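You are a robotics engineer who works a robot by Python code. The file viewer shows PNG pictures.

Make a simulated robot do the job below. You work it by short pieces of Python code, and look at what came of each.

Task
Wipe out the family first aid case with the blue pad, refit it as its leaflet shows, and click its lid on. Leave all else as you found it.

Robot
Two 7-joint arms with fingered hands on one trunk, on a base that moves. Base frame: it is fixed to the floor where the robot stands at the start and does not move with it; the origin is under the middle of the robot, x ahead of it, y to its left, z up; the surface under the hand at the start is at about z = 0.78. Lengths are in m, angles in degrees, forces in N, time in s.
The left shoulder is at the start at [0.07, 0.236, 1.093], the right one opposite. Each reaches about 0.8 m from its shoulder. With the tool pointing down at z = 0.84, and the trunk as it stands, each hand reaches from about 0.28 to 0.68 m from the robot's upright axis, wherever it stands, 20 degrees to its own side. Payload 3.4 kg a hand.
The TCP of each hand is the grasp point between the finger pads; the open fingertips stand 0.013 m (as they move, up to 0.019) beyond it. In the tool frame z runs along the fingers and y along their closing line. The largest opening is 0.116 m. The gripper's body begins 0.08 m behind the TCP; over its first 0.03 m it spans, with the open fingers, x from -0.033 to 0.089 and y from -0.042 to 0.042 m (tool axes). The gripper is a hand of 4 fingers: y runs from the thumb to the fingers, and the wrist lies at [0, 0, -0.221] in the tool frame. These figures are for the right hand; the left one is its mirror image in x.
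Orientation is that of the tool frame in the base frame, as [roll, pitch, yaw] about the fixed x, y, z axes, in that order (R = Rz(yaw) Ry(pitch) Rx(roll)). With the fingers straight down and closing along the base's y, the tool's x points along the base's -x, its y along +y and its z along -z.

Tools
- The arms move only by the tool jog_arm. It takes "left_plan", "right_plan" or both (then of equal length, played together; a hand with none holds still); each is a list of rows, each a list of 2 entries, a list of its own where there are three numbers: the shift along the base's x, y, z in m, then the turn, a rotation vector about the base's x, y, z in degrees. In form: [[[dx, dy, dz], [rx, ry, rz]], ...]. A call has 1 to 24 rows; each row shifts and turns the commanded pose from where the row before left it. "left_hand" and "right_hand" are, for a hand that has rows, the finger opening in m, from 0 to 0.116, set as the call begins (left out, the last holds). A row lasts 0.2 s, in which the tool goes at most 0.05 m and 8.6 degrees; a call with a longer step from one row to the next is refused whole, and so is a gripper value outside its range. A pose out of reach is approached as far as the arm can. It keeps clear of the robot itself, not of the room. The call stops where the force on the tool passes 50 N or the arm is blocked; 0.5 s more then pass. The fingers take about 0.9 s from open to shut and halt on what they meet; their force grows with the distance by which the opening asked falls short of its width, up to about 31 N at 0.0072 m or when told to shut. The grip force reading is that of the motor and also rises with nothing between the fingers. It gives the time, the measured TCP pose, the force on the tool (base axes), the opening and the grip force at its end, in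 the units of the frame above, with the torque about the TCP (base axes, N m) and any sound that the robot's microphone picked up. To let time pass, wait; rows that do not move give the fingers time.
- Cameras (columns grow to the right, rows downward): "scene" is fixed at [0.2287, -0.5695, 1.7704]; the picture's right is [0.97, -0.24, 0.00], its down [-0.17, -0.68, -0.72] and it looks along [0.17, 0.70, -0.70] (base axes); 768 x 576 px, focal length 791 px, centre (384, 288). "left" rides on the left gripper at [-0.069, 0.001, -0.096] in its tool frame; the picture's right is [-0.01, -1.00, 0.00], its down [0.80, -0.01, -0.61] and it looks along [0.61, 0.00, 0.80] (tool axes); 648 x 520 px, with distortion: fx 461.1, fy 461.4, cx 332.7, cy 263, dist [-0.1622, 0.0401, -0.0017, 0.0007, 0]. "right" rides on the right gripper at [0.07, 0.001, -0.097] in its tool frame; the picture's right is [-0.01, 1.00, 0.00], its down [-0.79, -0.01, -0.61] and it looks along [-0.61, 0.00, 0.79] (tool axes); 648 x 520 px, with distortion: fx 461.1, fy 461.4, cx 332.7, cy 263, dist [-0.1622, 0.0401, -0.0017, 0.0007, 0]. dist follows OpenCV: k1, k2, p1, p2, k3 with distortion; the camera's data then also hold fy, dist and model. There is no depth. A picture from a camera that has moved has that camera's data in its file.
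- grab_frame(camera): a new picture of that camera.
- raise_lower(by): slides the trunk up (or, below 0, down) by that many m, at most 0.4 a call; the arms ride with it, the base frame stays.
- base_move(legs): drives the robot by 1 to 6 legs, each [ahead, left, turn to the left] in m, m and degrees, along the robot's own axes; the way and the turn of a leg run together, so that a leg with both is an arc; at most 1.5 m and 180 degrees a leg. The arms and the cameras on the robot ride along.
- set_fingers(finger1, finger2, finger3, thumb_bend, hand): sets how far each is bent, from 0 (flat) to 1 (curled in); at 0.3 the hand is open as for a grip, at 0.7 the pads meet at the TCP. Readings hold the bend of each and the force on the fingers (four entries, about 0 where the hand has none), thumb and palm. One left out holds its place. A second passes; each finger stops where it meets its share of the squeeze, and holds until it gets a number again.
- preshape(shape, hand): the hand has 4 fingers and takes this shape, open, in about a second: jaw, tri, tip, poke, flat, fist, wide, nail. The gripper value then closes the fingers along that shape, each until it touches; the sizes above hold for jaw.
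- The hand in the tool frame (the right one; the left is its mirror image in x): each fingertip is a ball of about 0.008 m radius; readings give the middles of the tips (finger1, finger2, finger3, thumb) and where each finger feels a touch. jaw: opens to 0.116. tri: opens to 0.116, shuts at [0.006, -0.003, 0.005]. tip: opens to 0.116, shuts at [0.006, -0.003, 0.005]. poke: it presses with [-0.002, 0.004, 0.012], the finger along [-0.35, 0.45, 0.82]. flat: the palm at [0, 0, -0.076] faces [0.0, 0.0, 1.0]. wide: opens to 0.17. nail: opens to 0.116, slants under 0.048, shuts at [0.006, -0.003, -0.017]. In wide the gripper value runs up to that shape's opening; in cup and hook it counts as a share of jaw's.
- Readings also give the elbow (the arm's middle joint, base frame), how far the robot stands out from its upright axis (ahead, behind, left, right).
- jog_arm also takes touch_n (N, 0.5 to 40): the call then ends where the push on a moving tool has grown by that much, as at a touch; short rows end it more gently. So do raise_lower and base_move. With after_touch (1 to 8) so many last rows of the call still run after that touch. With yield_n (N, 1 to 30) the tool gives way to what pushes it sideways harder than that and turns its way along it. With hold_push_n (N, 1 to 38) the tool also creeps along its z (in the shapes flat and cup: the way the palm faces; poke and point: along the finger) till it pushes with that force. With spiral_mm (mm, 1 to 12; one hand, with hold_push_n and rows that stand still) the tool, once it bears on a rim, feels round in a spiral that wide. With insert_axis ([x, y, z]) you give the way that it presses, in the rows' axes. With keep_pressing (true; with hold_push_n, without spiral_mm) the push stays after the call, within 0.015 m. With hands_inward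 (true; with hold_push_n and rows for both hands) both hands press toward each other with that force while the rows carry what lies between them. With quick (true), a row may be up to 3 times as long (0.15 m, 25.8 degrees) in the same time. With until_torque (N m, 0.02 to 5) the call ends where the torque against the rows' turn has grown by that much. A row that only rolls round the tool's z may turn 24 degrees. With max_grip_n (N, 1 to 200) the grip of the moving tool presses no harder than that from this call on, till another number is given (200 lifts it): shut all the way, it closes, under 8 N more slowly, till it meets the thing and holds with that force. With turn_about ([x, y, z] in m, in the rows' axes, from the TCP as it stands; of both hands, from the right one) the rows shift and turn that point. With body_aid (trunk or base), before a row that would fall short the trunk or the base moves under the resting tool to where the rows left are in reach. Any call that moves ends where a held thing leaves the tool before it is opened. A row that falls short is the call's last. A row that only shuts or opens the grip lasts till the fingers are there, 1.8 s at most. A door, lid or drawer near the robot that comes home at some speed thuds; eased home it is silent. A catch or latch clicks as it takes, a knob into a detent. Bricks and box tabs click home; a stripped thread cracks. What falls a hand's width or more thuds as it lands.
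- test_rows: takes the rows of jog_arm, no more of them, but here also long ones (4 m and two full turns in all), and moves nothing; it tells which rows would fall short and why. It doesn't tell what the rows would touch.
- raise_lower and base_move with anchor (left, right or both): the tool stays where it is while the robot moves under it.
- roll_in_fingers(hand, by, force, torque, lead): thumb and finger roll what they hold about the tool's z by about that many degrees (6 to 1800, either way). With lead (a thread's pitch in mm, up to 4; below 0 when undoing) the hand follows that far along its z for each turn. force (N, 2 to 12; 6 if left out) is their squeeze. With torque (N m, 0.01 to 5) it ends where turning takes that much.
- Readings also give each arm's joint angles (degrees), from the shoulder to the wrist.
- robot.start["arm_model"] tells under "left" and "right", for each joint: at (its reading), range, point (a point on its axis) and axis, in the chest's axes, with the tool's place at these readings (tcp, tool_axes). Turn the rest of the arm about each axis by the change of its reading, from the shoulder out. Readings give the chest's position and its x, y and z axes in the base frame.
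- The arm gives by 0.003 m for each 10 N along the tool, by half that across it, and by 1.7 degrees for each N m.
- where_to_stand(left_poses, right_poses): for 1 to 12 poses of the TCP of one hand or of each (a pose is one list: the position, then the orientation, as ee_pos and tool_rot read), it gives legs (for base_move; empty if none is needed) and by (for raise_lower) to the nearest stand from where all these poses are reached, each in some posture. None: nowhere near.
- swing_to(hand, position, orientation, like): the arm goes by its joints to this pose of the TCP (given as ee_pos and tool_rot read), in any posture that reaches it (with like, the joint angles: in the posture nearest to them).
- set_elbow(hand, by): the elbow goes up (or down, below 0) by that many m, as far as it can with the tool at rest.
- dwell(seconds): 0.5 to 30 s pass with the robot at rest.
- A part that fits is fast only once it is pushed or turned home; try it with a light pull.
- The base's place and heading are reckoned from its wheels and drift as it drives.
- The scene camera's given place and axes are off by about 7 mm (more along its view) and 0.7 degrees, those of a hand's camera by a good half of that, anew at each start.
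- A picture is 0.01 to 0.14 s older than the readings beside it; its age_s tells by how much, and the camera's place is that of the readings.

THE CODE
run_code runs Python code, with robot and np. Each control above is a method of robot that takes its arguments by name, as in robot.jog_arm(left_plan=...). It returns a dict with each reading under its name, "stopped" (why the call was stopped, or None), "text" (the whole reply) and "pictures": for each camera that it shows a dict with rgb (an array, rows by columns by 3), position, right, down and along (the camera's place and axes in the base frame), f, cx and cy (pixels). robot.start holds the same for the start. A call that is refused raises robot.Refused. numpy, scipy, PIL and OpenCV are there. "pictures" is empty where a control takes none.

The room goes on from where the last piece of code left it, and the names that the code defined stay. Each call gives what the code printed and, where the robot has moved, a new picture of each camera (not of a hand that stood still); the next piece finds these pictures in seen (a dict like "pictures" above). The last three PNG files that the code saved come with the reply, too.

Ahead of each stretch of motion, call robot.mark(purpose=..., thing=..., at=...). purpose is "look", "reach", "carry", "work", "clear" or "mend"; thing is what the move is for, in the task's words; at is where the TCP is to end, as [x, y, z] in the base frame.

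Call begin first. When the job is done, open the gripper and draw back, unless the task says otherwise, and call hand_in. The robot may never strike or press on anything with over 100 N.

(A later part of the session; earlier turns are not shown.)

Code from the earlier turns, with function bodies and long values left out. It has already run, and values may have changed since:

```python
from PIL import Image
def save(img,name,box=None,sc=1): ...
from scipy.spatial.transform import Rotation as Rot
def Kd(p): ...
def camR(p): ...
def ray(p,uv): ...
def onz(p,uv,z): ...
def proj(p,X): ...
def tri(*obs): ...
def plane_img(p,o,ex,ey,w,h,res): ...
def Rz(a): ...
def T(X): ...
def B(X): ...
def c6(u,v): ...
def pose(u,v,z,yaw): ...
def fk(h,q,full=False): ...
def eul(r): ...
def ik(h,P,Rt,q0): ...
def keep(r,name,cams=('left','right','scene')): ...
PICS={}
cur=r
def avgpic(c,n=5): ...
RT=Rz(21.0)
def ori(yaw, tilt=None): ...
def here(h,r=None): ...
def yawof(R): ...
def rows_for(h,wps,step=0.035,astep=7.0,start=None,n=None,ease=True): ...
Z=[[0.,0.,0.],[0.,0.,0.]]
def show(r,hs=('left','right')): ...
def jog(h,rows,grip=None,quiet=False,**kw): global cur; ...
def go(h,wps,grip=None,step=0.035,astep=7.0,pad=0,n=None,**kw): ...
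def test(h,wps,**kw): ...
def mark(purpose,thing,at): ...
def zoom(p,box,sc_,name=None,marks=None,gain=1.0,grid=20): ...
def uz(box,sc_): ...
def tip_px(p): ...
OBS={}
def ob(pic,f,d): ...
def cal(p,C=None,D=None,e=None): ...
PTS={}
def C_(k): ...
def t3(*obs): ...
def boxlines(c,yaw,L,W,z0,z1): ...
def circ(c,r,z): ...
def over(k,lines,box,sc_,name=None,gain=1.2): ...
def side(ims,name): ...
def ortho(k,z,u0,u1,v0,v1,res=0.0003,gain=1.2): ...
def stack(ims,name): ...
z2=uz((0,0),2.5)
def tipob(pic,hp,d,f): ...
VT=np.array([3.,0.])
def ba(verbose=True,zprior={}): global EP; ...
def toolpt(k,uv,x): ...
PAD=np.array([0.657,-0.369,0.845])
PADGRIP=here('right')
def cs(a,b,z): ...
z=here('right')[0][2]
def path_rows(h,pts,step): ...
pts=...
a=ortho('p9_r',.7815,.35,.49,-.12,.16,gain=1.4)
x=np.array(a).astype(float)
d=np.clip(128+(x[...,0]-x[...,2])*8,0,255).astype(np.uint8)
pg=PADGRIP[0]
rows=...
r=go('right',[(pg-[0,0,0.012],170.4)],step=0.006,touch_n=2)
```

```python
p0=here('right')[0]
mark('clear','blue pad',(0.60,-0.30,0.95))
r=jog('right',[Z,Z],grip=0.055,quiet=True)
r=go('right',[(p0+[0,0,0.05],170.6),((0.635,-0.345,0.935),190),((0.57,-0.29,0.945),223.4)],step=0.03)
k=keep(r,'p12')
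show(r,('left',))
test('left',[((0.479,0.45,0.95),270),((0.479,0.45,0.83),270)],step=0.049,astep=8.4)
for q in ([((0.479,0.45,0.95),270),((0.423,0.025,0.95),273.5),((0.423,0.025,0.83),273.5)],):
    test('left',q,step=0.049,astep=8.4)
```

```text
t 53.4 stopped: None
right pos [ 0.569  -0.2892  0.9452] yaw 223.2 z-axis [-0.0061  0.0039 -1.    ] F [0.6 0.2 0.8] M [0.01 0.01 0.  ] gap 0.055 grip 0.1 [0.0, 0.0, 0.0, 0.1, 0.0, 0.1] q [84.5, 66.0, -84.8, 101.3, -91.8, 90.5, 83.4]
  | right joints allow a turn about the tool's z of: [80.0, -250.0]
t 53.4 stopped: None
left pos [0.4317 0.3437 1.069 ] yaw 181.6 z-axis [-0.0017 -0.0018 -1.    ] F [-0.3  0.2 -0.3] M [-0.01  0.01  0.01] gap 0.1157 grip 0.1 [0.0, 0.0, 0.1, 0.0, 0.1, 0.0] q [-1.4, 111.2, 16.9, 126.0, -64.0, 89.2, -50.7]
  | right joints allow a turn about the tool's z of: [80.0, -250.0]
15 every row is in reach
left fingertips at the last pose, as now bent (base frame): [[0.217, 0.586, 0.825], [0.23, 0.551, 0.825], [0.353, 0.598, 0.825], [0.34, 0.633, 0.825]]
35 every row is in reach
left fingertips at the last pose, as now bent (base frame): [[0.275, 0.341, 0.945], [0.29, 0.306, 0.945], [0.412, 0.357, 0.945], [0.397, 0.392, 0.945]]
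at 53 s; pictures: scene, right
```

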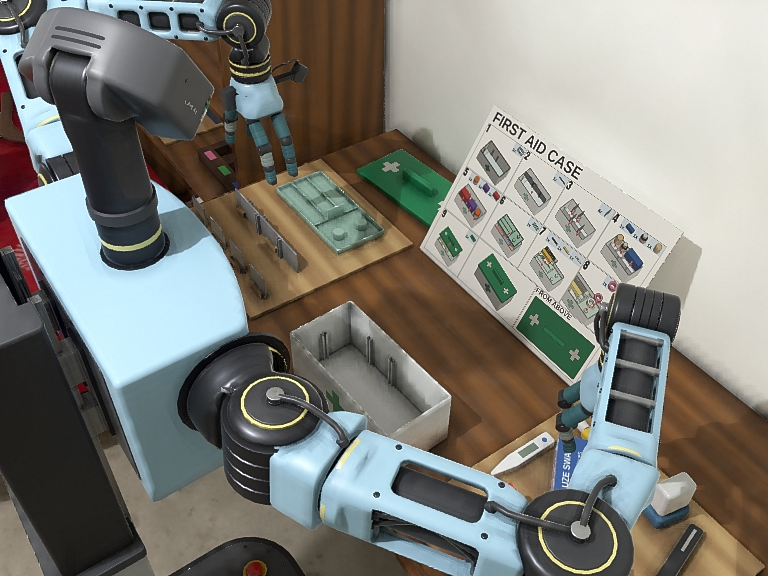

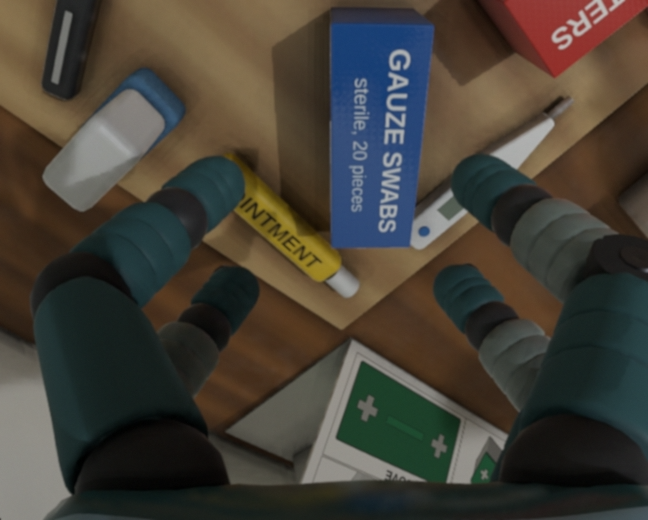

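```python
S=C_('s1_s'); z6=uz((180,150),6)
br=onz(S,z6(711,736),.784); print('br',br)
for zt in (.834,.836,.838,.84): print(zt,onz(S,z6(702,626),zt),onz(S,z6(335,231),zt))
print({n:PTS[n] for n in PTS if n.startswith('sd')})
for uv in [(388,128),(310,160),(243,185),(232,130)]: print('wardrobe',onz(S,uv,.78))
def chest(r=None):
    r=r or cur; return T(r['chest position']), RT.T@np.array(r['chest axes']).T
cp,cR=chest(); print(cp,cR)
def ikT(h,P,R,q0): return ik(h,cR.T@(np.array(P)-cp),cR.T@R,np.array(q0,float))
def fkT(h,q):
    P,R,pts=fk(h,q,True); return cp+cR@P,cR@R,cp+pts@cR.T
print(fkT('left',cur['left_joint angles'])[0],here('left')[0])
for P,yaw in [((.479,.45,.95),270),((.479,.45,.83),270),((.42,.25,.96),272),((.423,.025,.83),273),((.40,.335,.83),270),((.40,.57,.83),270),((.40,.335,.93),270)]:
    q,e=ikT('left',P,ori(yaw),[85,65,-88,105,-90,88,0]); print(P,q.round(),round(e,1),fkT('left',q)[2][3])
q1,e=ikT('left',(.479,.45,.95),ori(270),[85,65,-88,105,-90,88,0]); q0=np.array(cur['left_joint angles'])
for t in np.linspace(0,1,6):
    P,R,pts=fkT('left',q0+(q1-q0)*t); print(P,R[:,2],pts[3])
```

```text
br [0.4795 0.3436 0.784 ]
0.834 [0.4772 0.3383 0.834 ] [0.4734 0.5731 0.834 ]
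0.836 [0.4762 0.3363 0.836 ] [0.4724 0.5706 0.836 ]
0.838 [0.4752 0.3342 0.838 ] [0.4714 0.5681 0.838 ]
0.84 [0.4742 0.3322 0.84  ] [0.4704 0.5655 0.84  ]
{'sd4r': array([0.3986, 0.3142, 0.8356]), 'sd4l': array([0.397 , 0.3652, 0.831 ]), 'sd3r': array([0.3976, 0.3918, 0.8355]), 'sd3l': array([0.3964, 0.4445, 0.8321]), 'sd2l': array([0.3959, 0.5232, 0.8319]), 'sd1l': array([0.3949, 0.6025, 0.8293])}
wardrobe [0.892  0.6548 0.78  ]
wardrobe [0.6798 0.6435 0.78  ]
wardrobe [0.5182 0.6424 0.78  ]
wardrobe [0.5915 0.8418 0.78  ]
[0.0895 0.0195 1.1769] [[ 0.9996 -0.0277  0.0022]
 [ 0.0276  0.9996  0.    ]
 [-0.0022  0.      1.    ]]
[0.4297 0.3432 1.071 ] [0.4317 0.3437 1.069 ]
(0.479, 0.45, 0.95) [ 67.  87. -68. 109. -91.  90.  20.] 0.0 [0.1845 0.5286 1.172 ]
(0.479, 0.45, 0.83) [  50.   82.  -69.  104. -100.   73.   20.] 0.0 [0.1986 0.5246 1.1446]
(0.42, 0.25, 0.96) [ 94.  71. -93. 136. -89.  89.  65.] 0.0 [0.2586 0.5085 1.1843]
(0.423, 0.025, 0.83) [  82.   17. -106.  110. -104.   76.   97.] 0.0 [0.414  0.3188 1.1317]
(0.4, 0.335, 0.83) [  38.   85.  -64.  131. -111.   74.   47.] 0.0 [0.1834 0.5271 1.1466]
(0.4, 0.57, 0.83) [ 10. 104. -46.  99. -79.  54.  -4.] 0.0 [0.1542 0.5264 1.2263]
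(0.4, 0.335, 0.93) [ -6. 109.  -5. 138. -85.  68.  45.] 0.0 [0.181  0.5156 1.2623]
[0.4297 0.3432 1.071 ] [ 0.0015  0.0001 -1.    ] [0.1734 0.5084 1.2837]
[0.4391 0.3869 1.0572] [ 0.0349 -0.0235 -0.9991] [0.1547 0.5183 1.2591]
[0.4459 0.4182 1.0341] [ 0.0485 -0.0469 -0.9977] [0.1472 0.5254 1.2316]
[0.4541 0.4367 1.0053] [ 0.0439 -0.0595 -0.9973] [0.1509 0.5294 1.2053]
[0.4651 0.4453 0.9756] [ 0.0253 -0.0482 -0.9985] [0.1643 0.5304 1.1844]
[0.4789 0.45   0.95  ] [ 0.  0. -1.] [0.1845 0.5286 1.172 ]
at 53 s; pictures: none, as the robot has not moved
```

```python
def swing(h,P,R,like=None):
    global cur
    R=ori(R) if np.isscalar(R) else R
    kw=dict(hand=h,position=[float(x) for x in B(P)],orientation=[float(x) for x in Rot.from_matrix(RT@R).as_euler('xyz',degrees=True)])
    if like is not None: kw['like']=[float(x) for x in like]
    cur=robot.swing_to(**kw); show(cur,(h,)); return cur
mark('reach','long divider',(0.477,0.43,0.83))
r=swing('left',(0.478,0.46,0.94),270,[80,75,-80,107,-92,88,20])
k=keep(r,'l1')
zoom(PICS['l1_l'],(100,0,580,420),3,'a.png',gain=1.3)
```

```text
t 56.7 stopped: None
left pos [0.479  0.4592 0.9386] yaw 270.1 z-axis [-0.0035 -0.0018 -1.    ] F [-0.5  0.3  0.7] M [0.02 0.   0.  ] gap 0.1157 grip 0.0 [0.0, 0.1, 0.1, 0.0, 0.1, 0.0] q [46.5, 87.7, -48.5, 108.7, -92.0, 88.7, 18.8]
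at 57 s; pictures: scene, left, a.png
```

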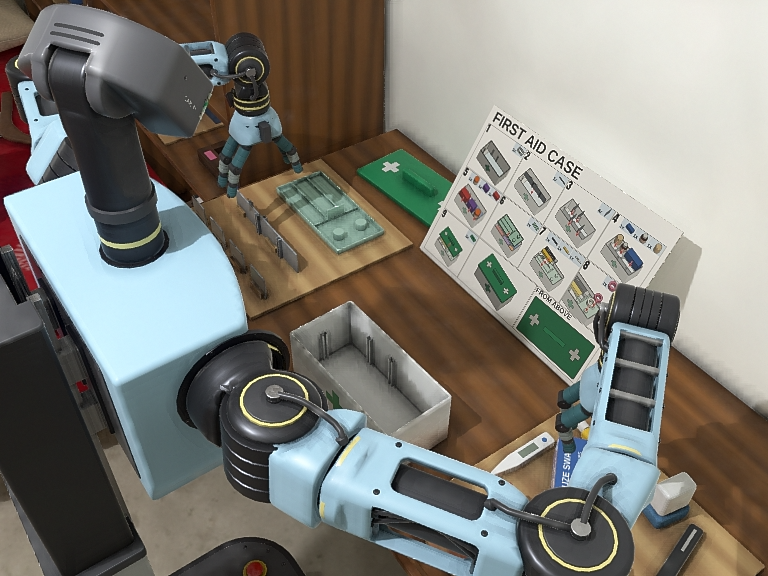

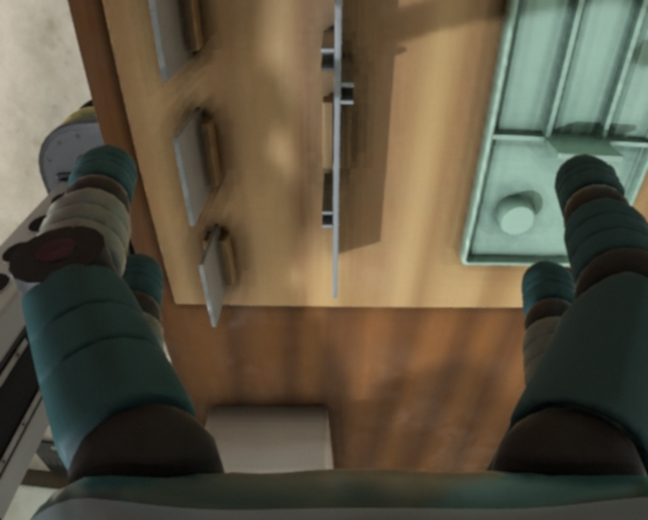

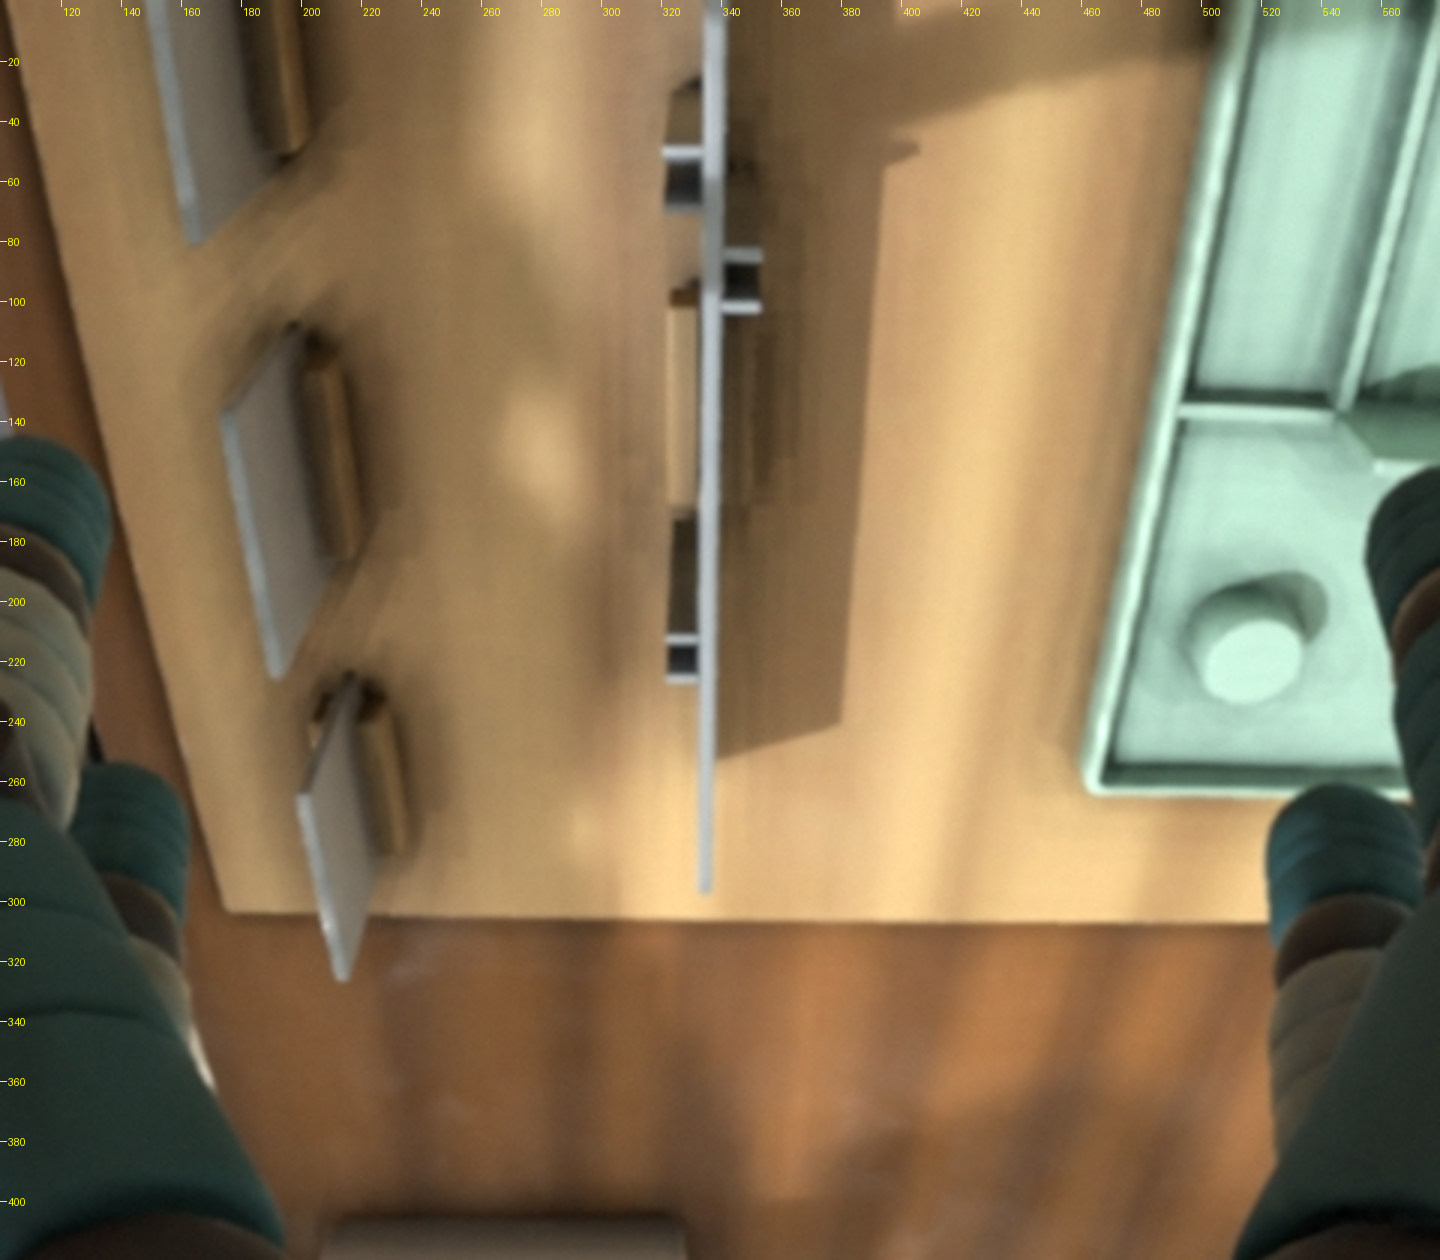

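```python
z3=uz((100,0),3)
ob('l1_l',z3,dict(bL1=(225,911),sd4r=(342,980),sd4l=(304,794),sd3r=(277,678),sd3l=(229,415),sd2r=(194,243),ldR=(705,892),peg1=(1252,661)))
ob('s1_l',z2,dict(sd2r=(424,243)))
ob('s1_s',z6,dict(peg1=(952,490),ldR=(699,627)))
for n in ('sd4r','sd3r'): OBS[n].pop('s1_s')
ob('p12_r',lambda x,y:(x,y),dict(btn=(424,230.5),bR=(343,330),lc0=(367,408),lc1=(440.5,446),g1=(331,247),g2=(409.5,247),pl3=(555,76)))
tipob('l1_l','l1_l',{1:(115,835),2:(1340,858)},z3)
ba()
print({n:PTS[n] for n in PTS if n.startswith(('sd','ld','peg','bL'))})
Lc=C_('l1_l'); zt=PTS['ldR'][2]
for n,xy in dict(top0=(715,0),f1a=(682,152),f1b=(683,207),b1a=(743,255),b1b=(742,307),f2a=(682,639),f2b=(682,679),f1tip=(662,152),edgeL=(704,100),edgeR=(725,100)).items(): print(n,onz(Lc,z3(*xy),zt))
```

```text
scene [ 3.4   1.85 -9.05 -0.01  0.29  0.93] sd [2.88 3.53 2.43 0.13 0.13 0.08]
left [-3.67 -2.34 -9.76  0.74  0.04  0.65] sd [0.81 1.93 2.51 0.2  0.18 0.14]
right [-6.01 -1.54 -5.03 -0.33 -0.26 -0.22] sd [0.44 1.84 2.43 0.11 0.1  0.08]
{0: array([-0.3406,  0.6668,  0.1061]), 1: array([0., 0., 0.])} vt [-0.1118  4.9103]
l1_l rms 0.28 [] [ 0.01  0.17 -0.02  0.06 -0.04  0.04]
p12_r rms 0.40 [] [ 0.46  0.11 -0.01  0.03 -0.1  -0.05]
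p1_r rms 0.27 [] [0.01 0.15 0.2  0.07 0.03 0.  ]
p1_s rms 0.12 [] 
p2_r rms 0.22 [] [-0.24  0.04  0.09  0.02  0.05  0.04]
p4_r rms 0.43 [] [ 0.06 -0.16  0.05 -0.02 -0.02  0.03]
p5_r rms 0.14 [] [ 0.04 -0.08 -0.06 -0.03 -0.02 -0.  ]
s0_l rms 0.10 [] [-0.04  0.08  0.06  0.04  0.03 -0.02]
s0_r rms 0.33 [] [-0.02  0.14 -0.15  0.03 -0.    0.02]
s0_s rms 0.16 [] 
s1_l rms 0.27 [] [-0.07 -0.14 -0.03 -0.07  0.03 -0.02]
s1_r rms 0.14 [] [ 0.07 -0.24 -0.04 -0.13 -0.02 -0.06]
s1_s rms 0.25 [] 
tips [('p2_r', [-2.5, -0.3]), ('p2_r', [-5.5, 1.7]), ('p2_r', [-1.8, 3.9]), ('p2_r', [-2.5, 0.5]), ('p1_r', [-1.8, -0.4]), ('p1_r', [1.3, -2.1]), ('p1_r', [1.2, -2.8]), ('p1_r', [2.9, 0.5]), ('s1_l', [-2.0, -3.1]), ('s1_l', [-0.4, -5.2]), ('p2_s', [-0.4, -0.3]), ('s0_s', [-1.2, 0.4]), ('s0_s', [-0.3, -0.4]), ('s1_s', [0.9, 0.8]), ('s1_s', [1.4, -0.3]), ('s1_s', [-0.1, 0.0]), ('l1_l', [7.3, 4.1]), ('l1_l', [0.5, 1.7])]
{'bL1': array([0.3525, 0.29  , 0.7842]), 'bL2': array([0.3476, 0.6295, 0.7821]), 'sd4r': array([0.3966, 0.3143, 0.8299]), 'sd4l': array([0.3961, 0.3664, 0.8293]), 'sd3r': array([0.3951, 0.3934, 0.8285]), 'sd3l': array([0.3955, 0.4464, 0.8299]), 'sd2l': array([0.3943, 0.5257, 0.83  ]), 'sd1l': array([0.393 , 0.6061, 0.8273]), 'sd2r': array([0.3933, 0.4737, 0.8254]), 'ldR': array([0.4765, 0.3431, 0.8294]), 'peg1': array([0.5899, 0.385 , 0.8009])}
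top0 [0.4741 0.5094 0.8294]
f1a [0.4698 0.4883 0.8294]
f1b [0.4701 0.4802 0.8294]
b1a [0.4793 0.4731 0.8294]
b1b [0.4794 0.465  0.8294]
f2a [0.4709 0.4042 0.8294]
f2b [0.471  0.3956 0.8294]
f1tip [0.4669 0.4882 0.8294]
edgeL [0.4729 0.4957 0.8294]
edgeR [0.4759 0.4958 0.8294]
at 57 s; pictures: none, as the robot has not moved
```

```python
r=go('left',[((0.4755,0.437,0.885),270.8),((0.4752,0.4345,0.853),270.8)],grip=0.024,step=0.016,pad=1)
k=keep(r,'l2')
print(r['left_fingertips'])
def tipsW(h,r=None):
    r=r or cur; p,R=here(h,r); t=np.array(r[h+'_fingertips']).copy(); t[:,2]+=VT[1]*1e-3; return p+t@R.T
ls=[np.array([[.4765,.3431,.8294],[.4741,.5094,.8294]])]+[np.array([[.465,v,.8294],[.485,v,.8294]]) for v in (.4731,.465,.4042,.3956)]
over('l2_l',[np.linspace(l[0],l[1],20) for l in ls]+[np.array([q,q+[0,0,-.001]]) for q in tipsW('left')],(0,0,648,480),2.5,'a.png')
```

```text
t 58.7 stopped: None
left pos [0.4742 0.4342 0.8544] yaw 270.5 z-axis [ 0.0035 -0.0017 -1.    ] F [0.6 0.6 0.6] M [-0.01 -0.04 -0.01] gap 0.0219 grip 0.1 [0.0, 0.0, 0.0, 0.0, 0.0, 0.0] q [38.8, 83.8, -54.3, 109.7, -100.0, 77.0, 24.4]
  | left joints allow a turn about the tool's z of: [190.0, -140.0]
[[-0.0187, 0.0137, 0.0012], [0.0193, 0.0126, 0.0019], [0.019, -0.0134, 0.0021], [-0.019, -0.0144, 0.0019]]
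at 59 s; pictures: scene, left, a.png
```

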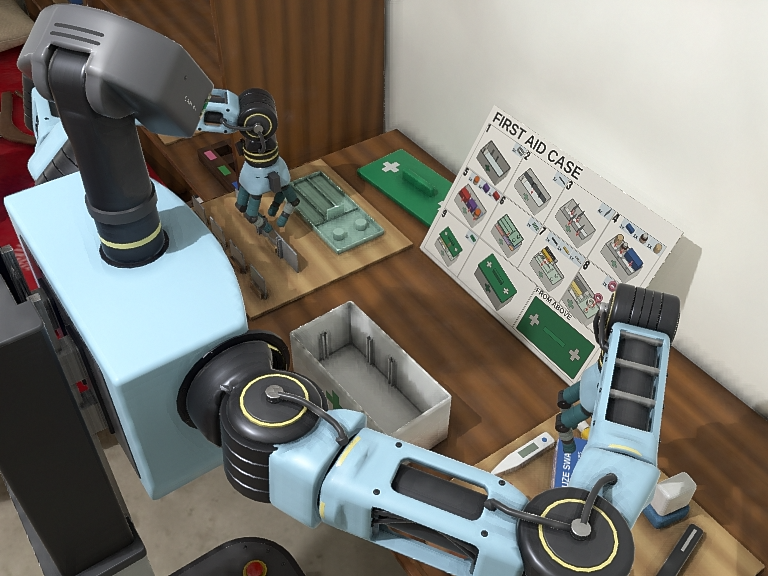

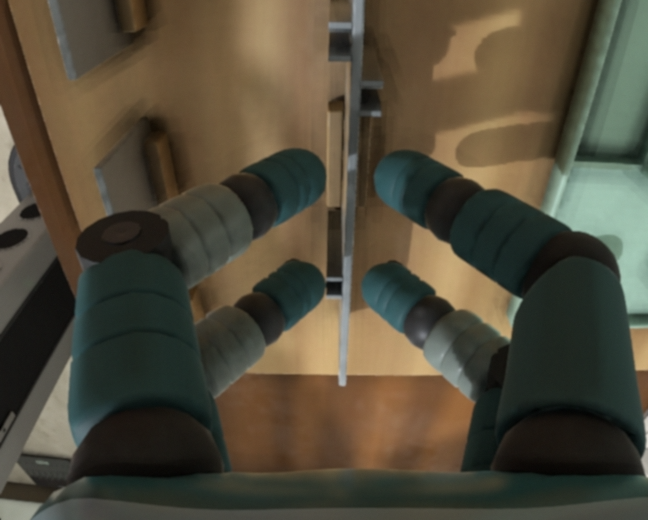

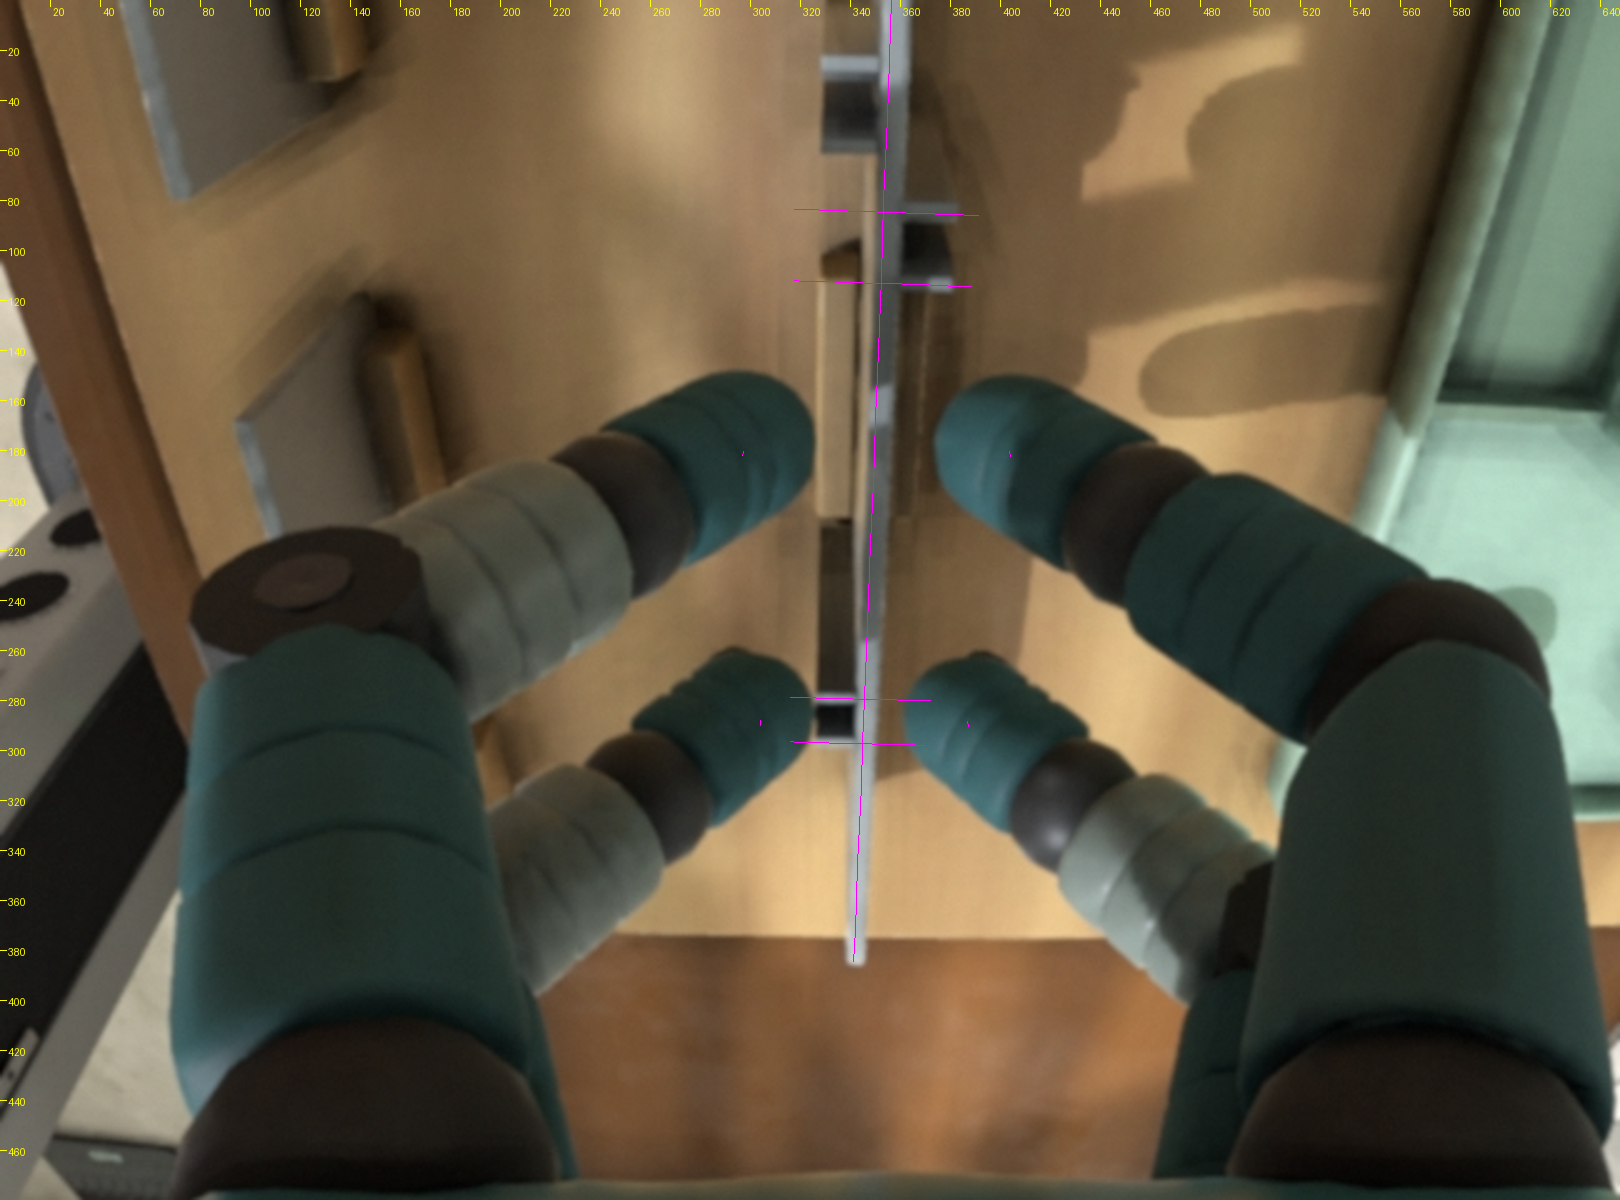

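```python
print(cur['left_bend'])
r=go('left',[((0.4748,0.4345,0.828),270.7)],step=0.012)
print(r['left_fingertips'],r['left_bend'])
r=jog('left',[Z],grip=0.0)
print(r['left_fingertips'],r['left_bend'])
k=keep(r,'l3')
over('l3_l',[np.linspace(l[0],l[1],20) for l in ls]+[np.array([q,q+[0,0,-.001]]) for q in tipsW('left')],(0,0,648,480),2.5,'a.png')
```

```text
[0.68, 0.68, 0.68, 0.63]
t 60.0 stopped: None
left pos [0.4747 0.4355 0.8283] yaw 271.0 z-axis [ 0.0001 -0.0035 -1.    ] F [ 0.8 -0.1 -0.2] M [ 0.    0.01 -0.03] gap 0.0235 grip 0.1 [0.0, 0.1, 0.0, 0.0, 0.1, 0.0] q [36.9, 81.6, -55.8, 107.2, -102.3, 74.3, 24.4]
  | left joints allow a turn about the tool's z of: [190.0, -140.0]
[[-0.0194, 0.0194, 0.0038], [0.0187, 0.0194, 0.0042], [0.0187, -0.019, 0.0036], [-0.0191, -0.0195, 0.0054]] [0.62, 0.62, 0.62, 0.62]
t 61.6 stopped: None
left pos [0.4748 0.4352 0.8278] yaw 271.0 z-axis [ 0.0001 -0.0035 -1.    ] F [ 0.  -0.2 -1.1] M [ 0.02 -0.02 -0.02] gap 0.0002 grip 30.7 [24.4, 23.8, 23.4, 0.1, 25.6, 0.0] q [36.8, 81.6, -55.8, 107.2, -102.4, 74.3, 24.6]
  | left joints allow a turn about the tool's z of: [190.0, -140.0]
[[-0.0187, 0.0072, 0.0042], [0.0184, 0.0078, 0.0039], [0.0186, -0.0051, 0.0026], [-0.0186, -0.0048, 0.0042]] [0.7, 0.7, 0.72, 0.72]
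at 62 s; pictures: scene, left, a.png
```

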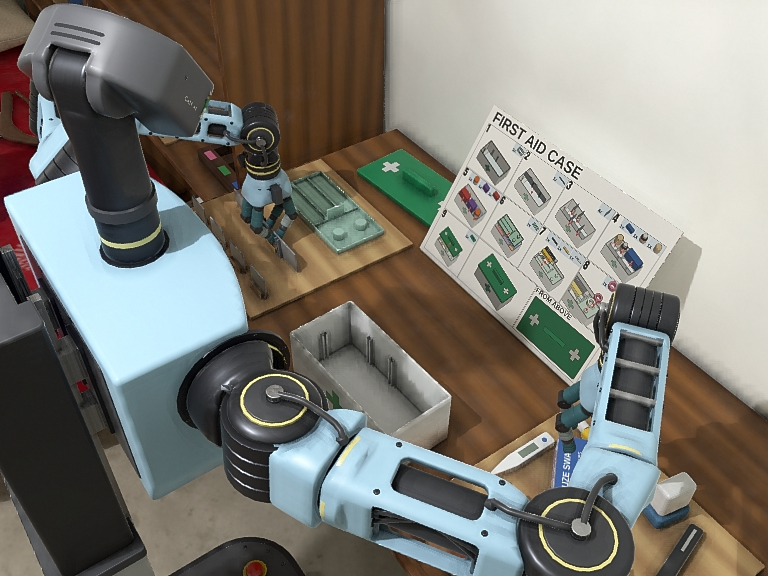

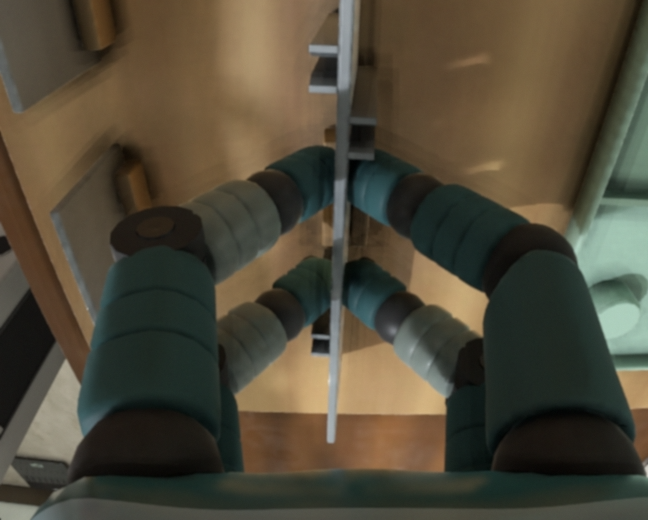

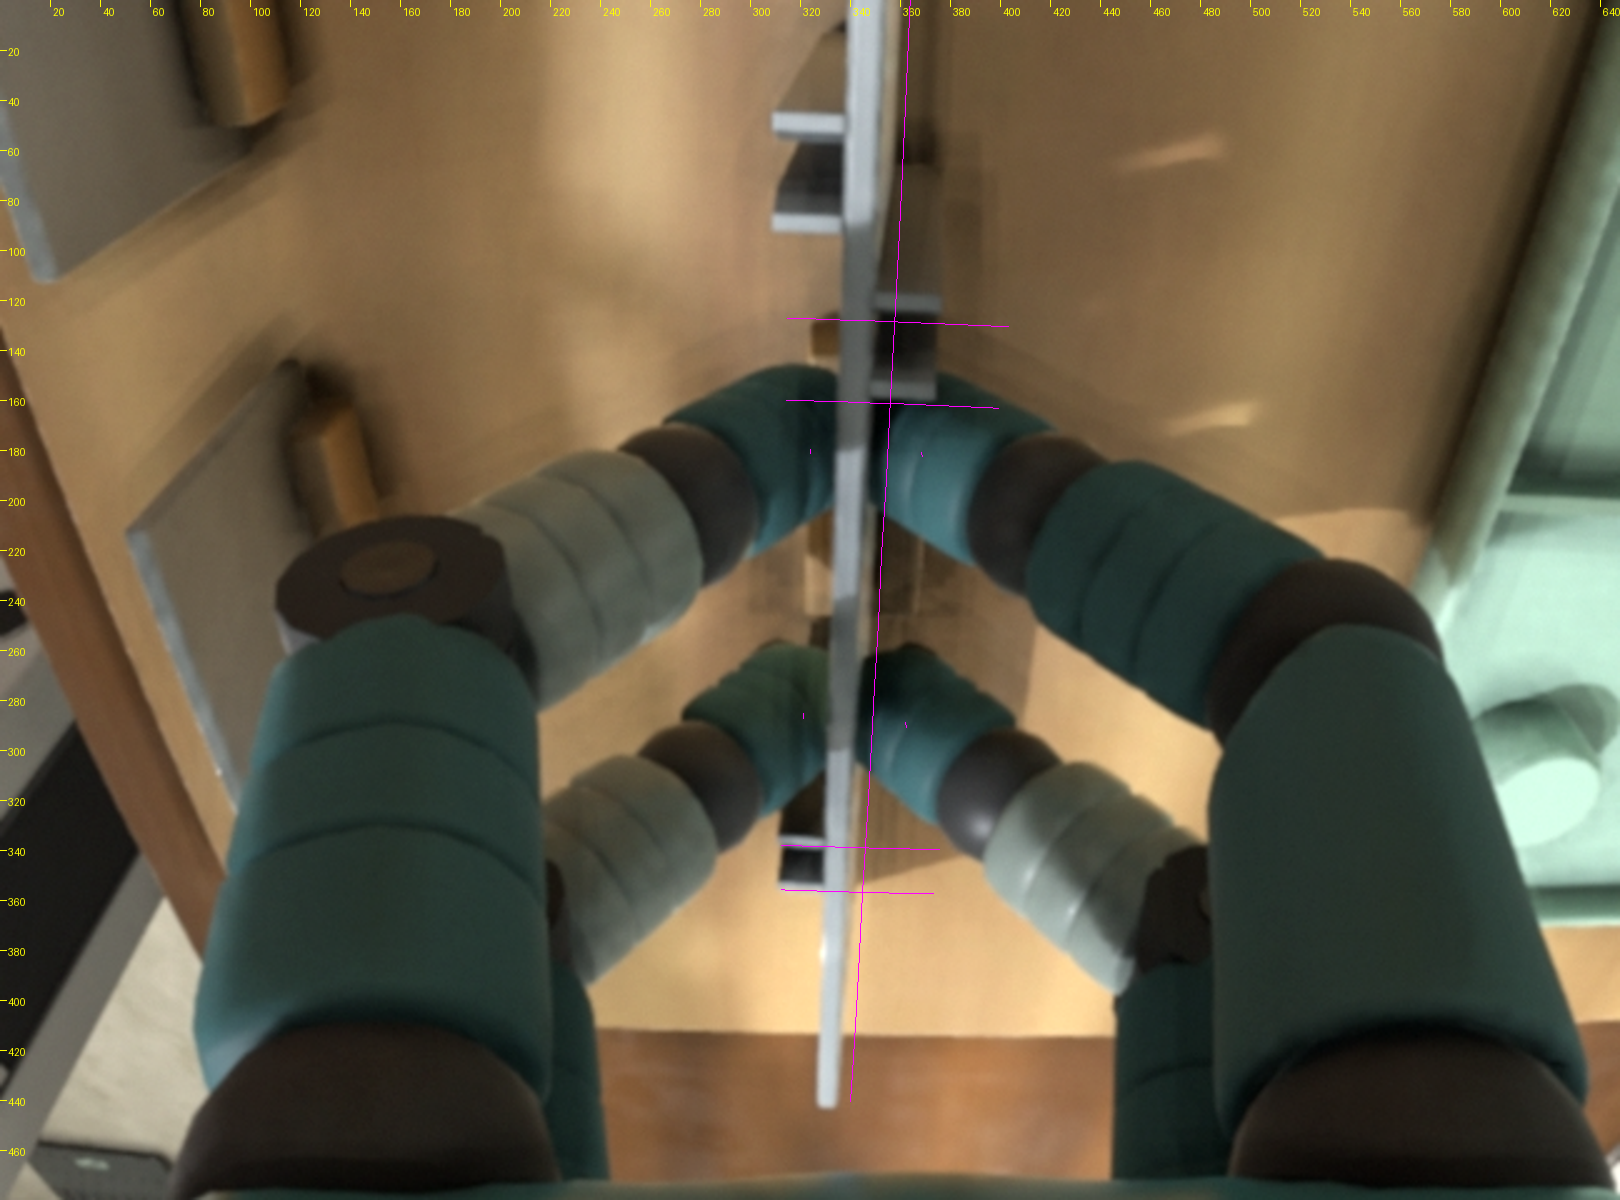

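```python
p0=here('left')[0]
mark('carry','long divider',(0.423,0.002,0.826))
r=go('left',[(p0+[0,0,0.03],271),((0.47,0.41,0.915),271),((0.445,0.28,0.95),272),((0.421,0.09,0.95),273.5)],step=0.035)
print(r['left_fingertips'],r['left_bend'])
k=keep(r,'l4')
zoom(PICS['l4_l'],(0,0,648,480),2.5,'a.png',gain=1.3)
zoom(PICS['l4_s'],(260,220,470,470),5,'b.png',gain=1.2)
```

```text
t 64.9 stopped: None
left pos [0.4206 0.0909 0.951 ] yaw 273.4 z-axis [-0.0004  0.007  -1.    ] F [-0.3  0.1 -0.4] M [-0.02 -0.    0.01] gap 0.0001 grip 31.1 [29.2, 27.5, 27.1, 0.0, 29.2, 0.0] q [75.1, 32.8, -77.6, 125.8, -98.0, 101.0, 92.7]
  | left joints allow a turn about the tool's z of: [260.0, -80.0]
[[-0.0187, 0.0072, 0.0042], [0.0188, 0.0068, 0.0038], [0.0186, -0.0051, 0.0026], [-0.0189, -0.0038, 0.0019]] [0.7, 0.7, 0.72, 0.72]
at 65 s; pictures: scene, left, a.png, b.png
```

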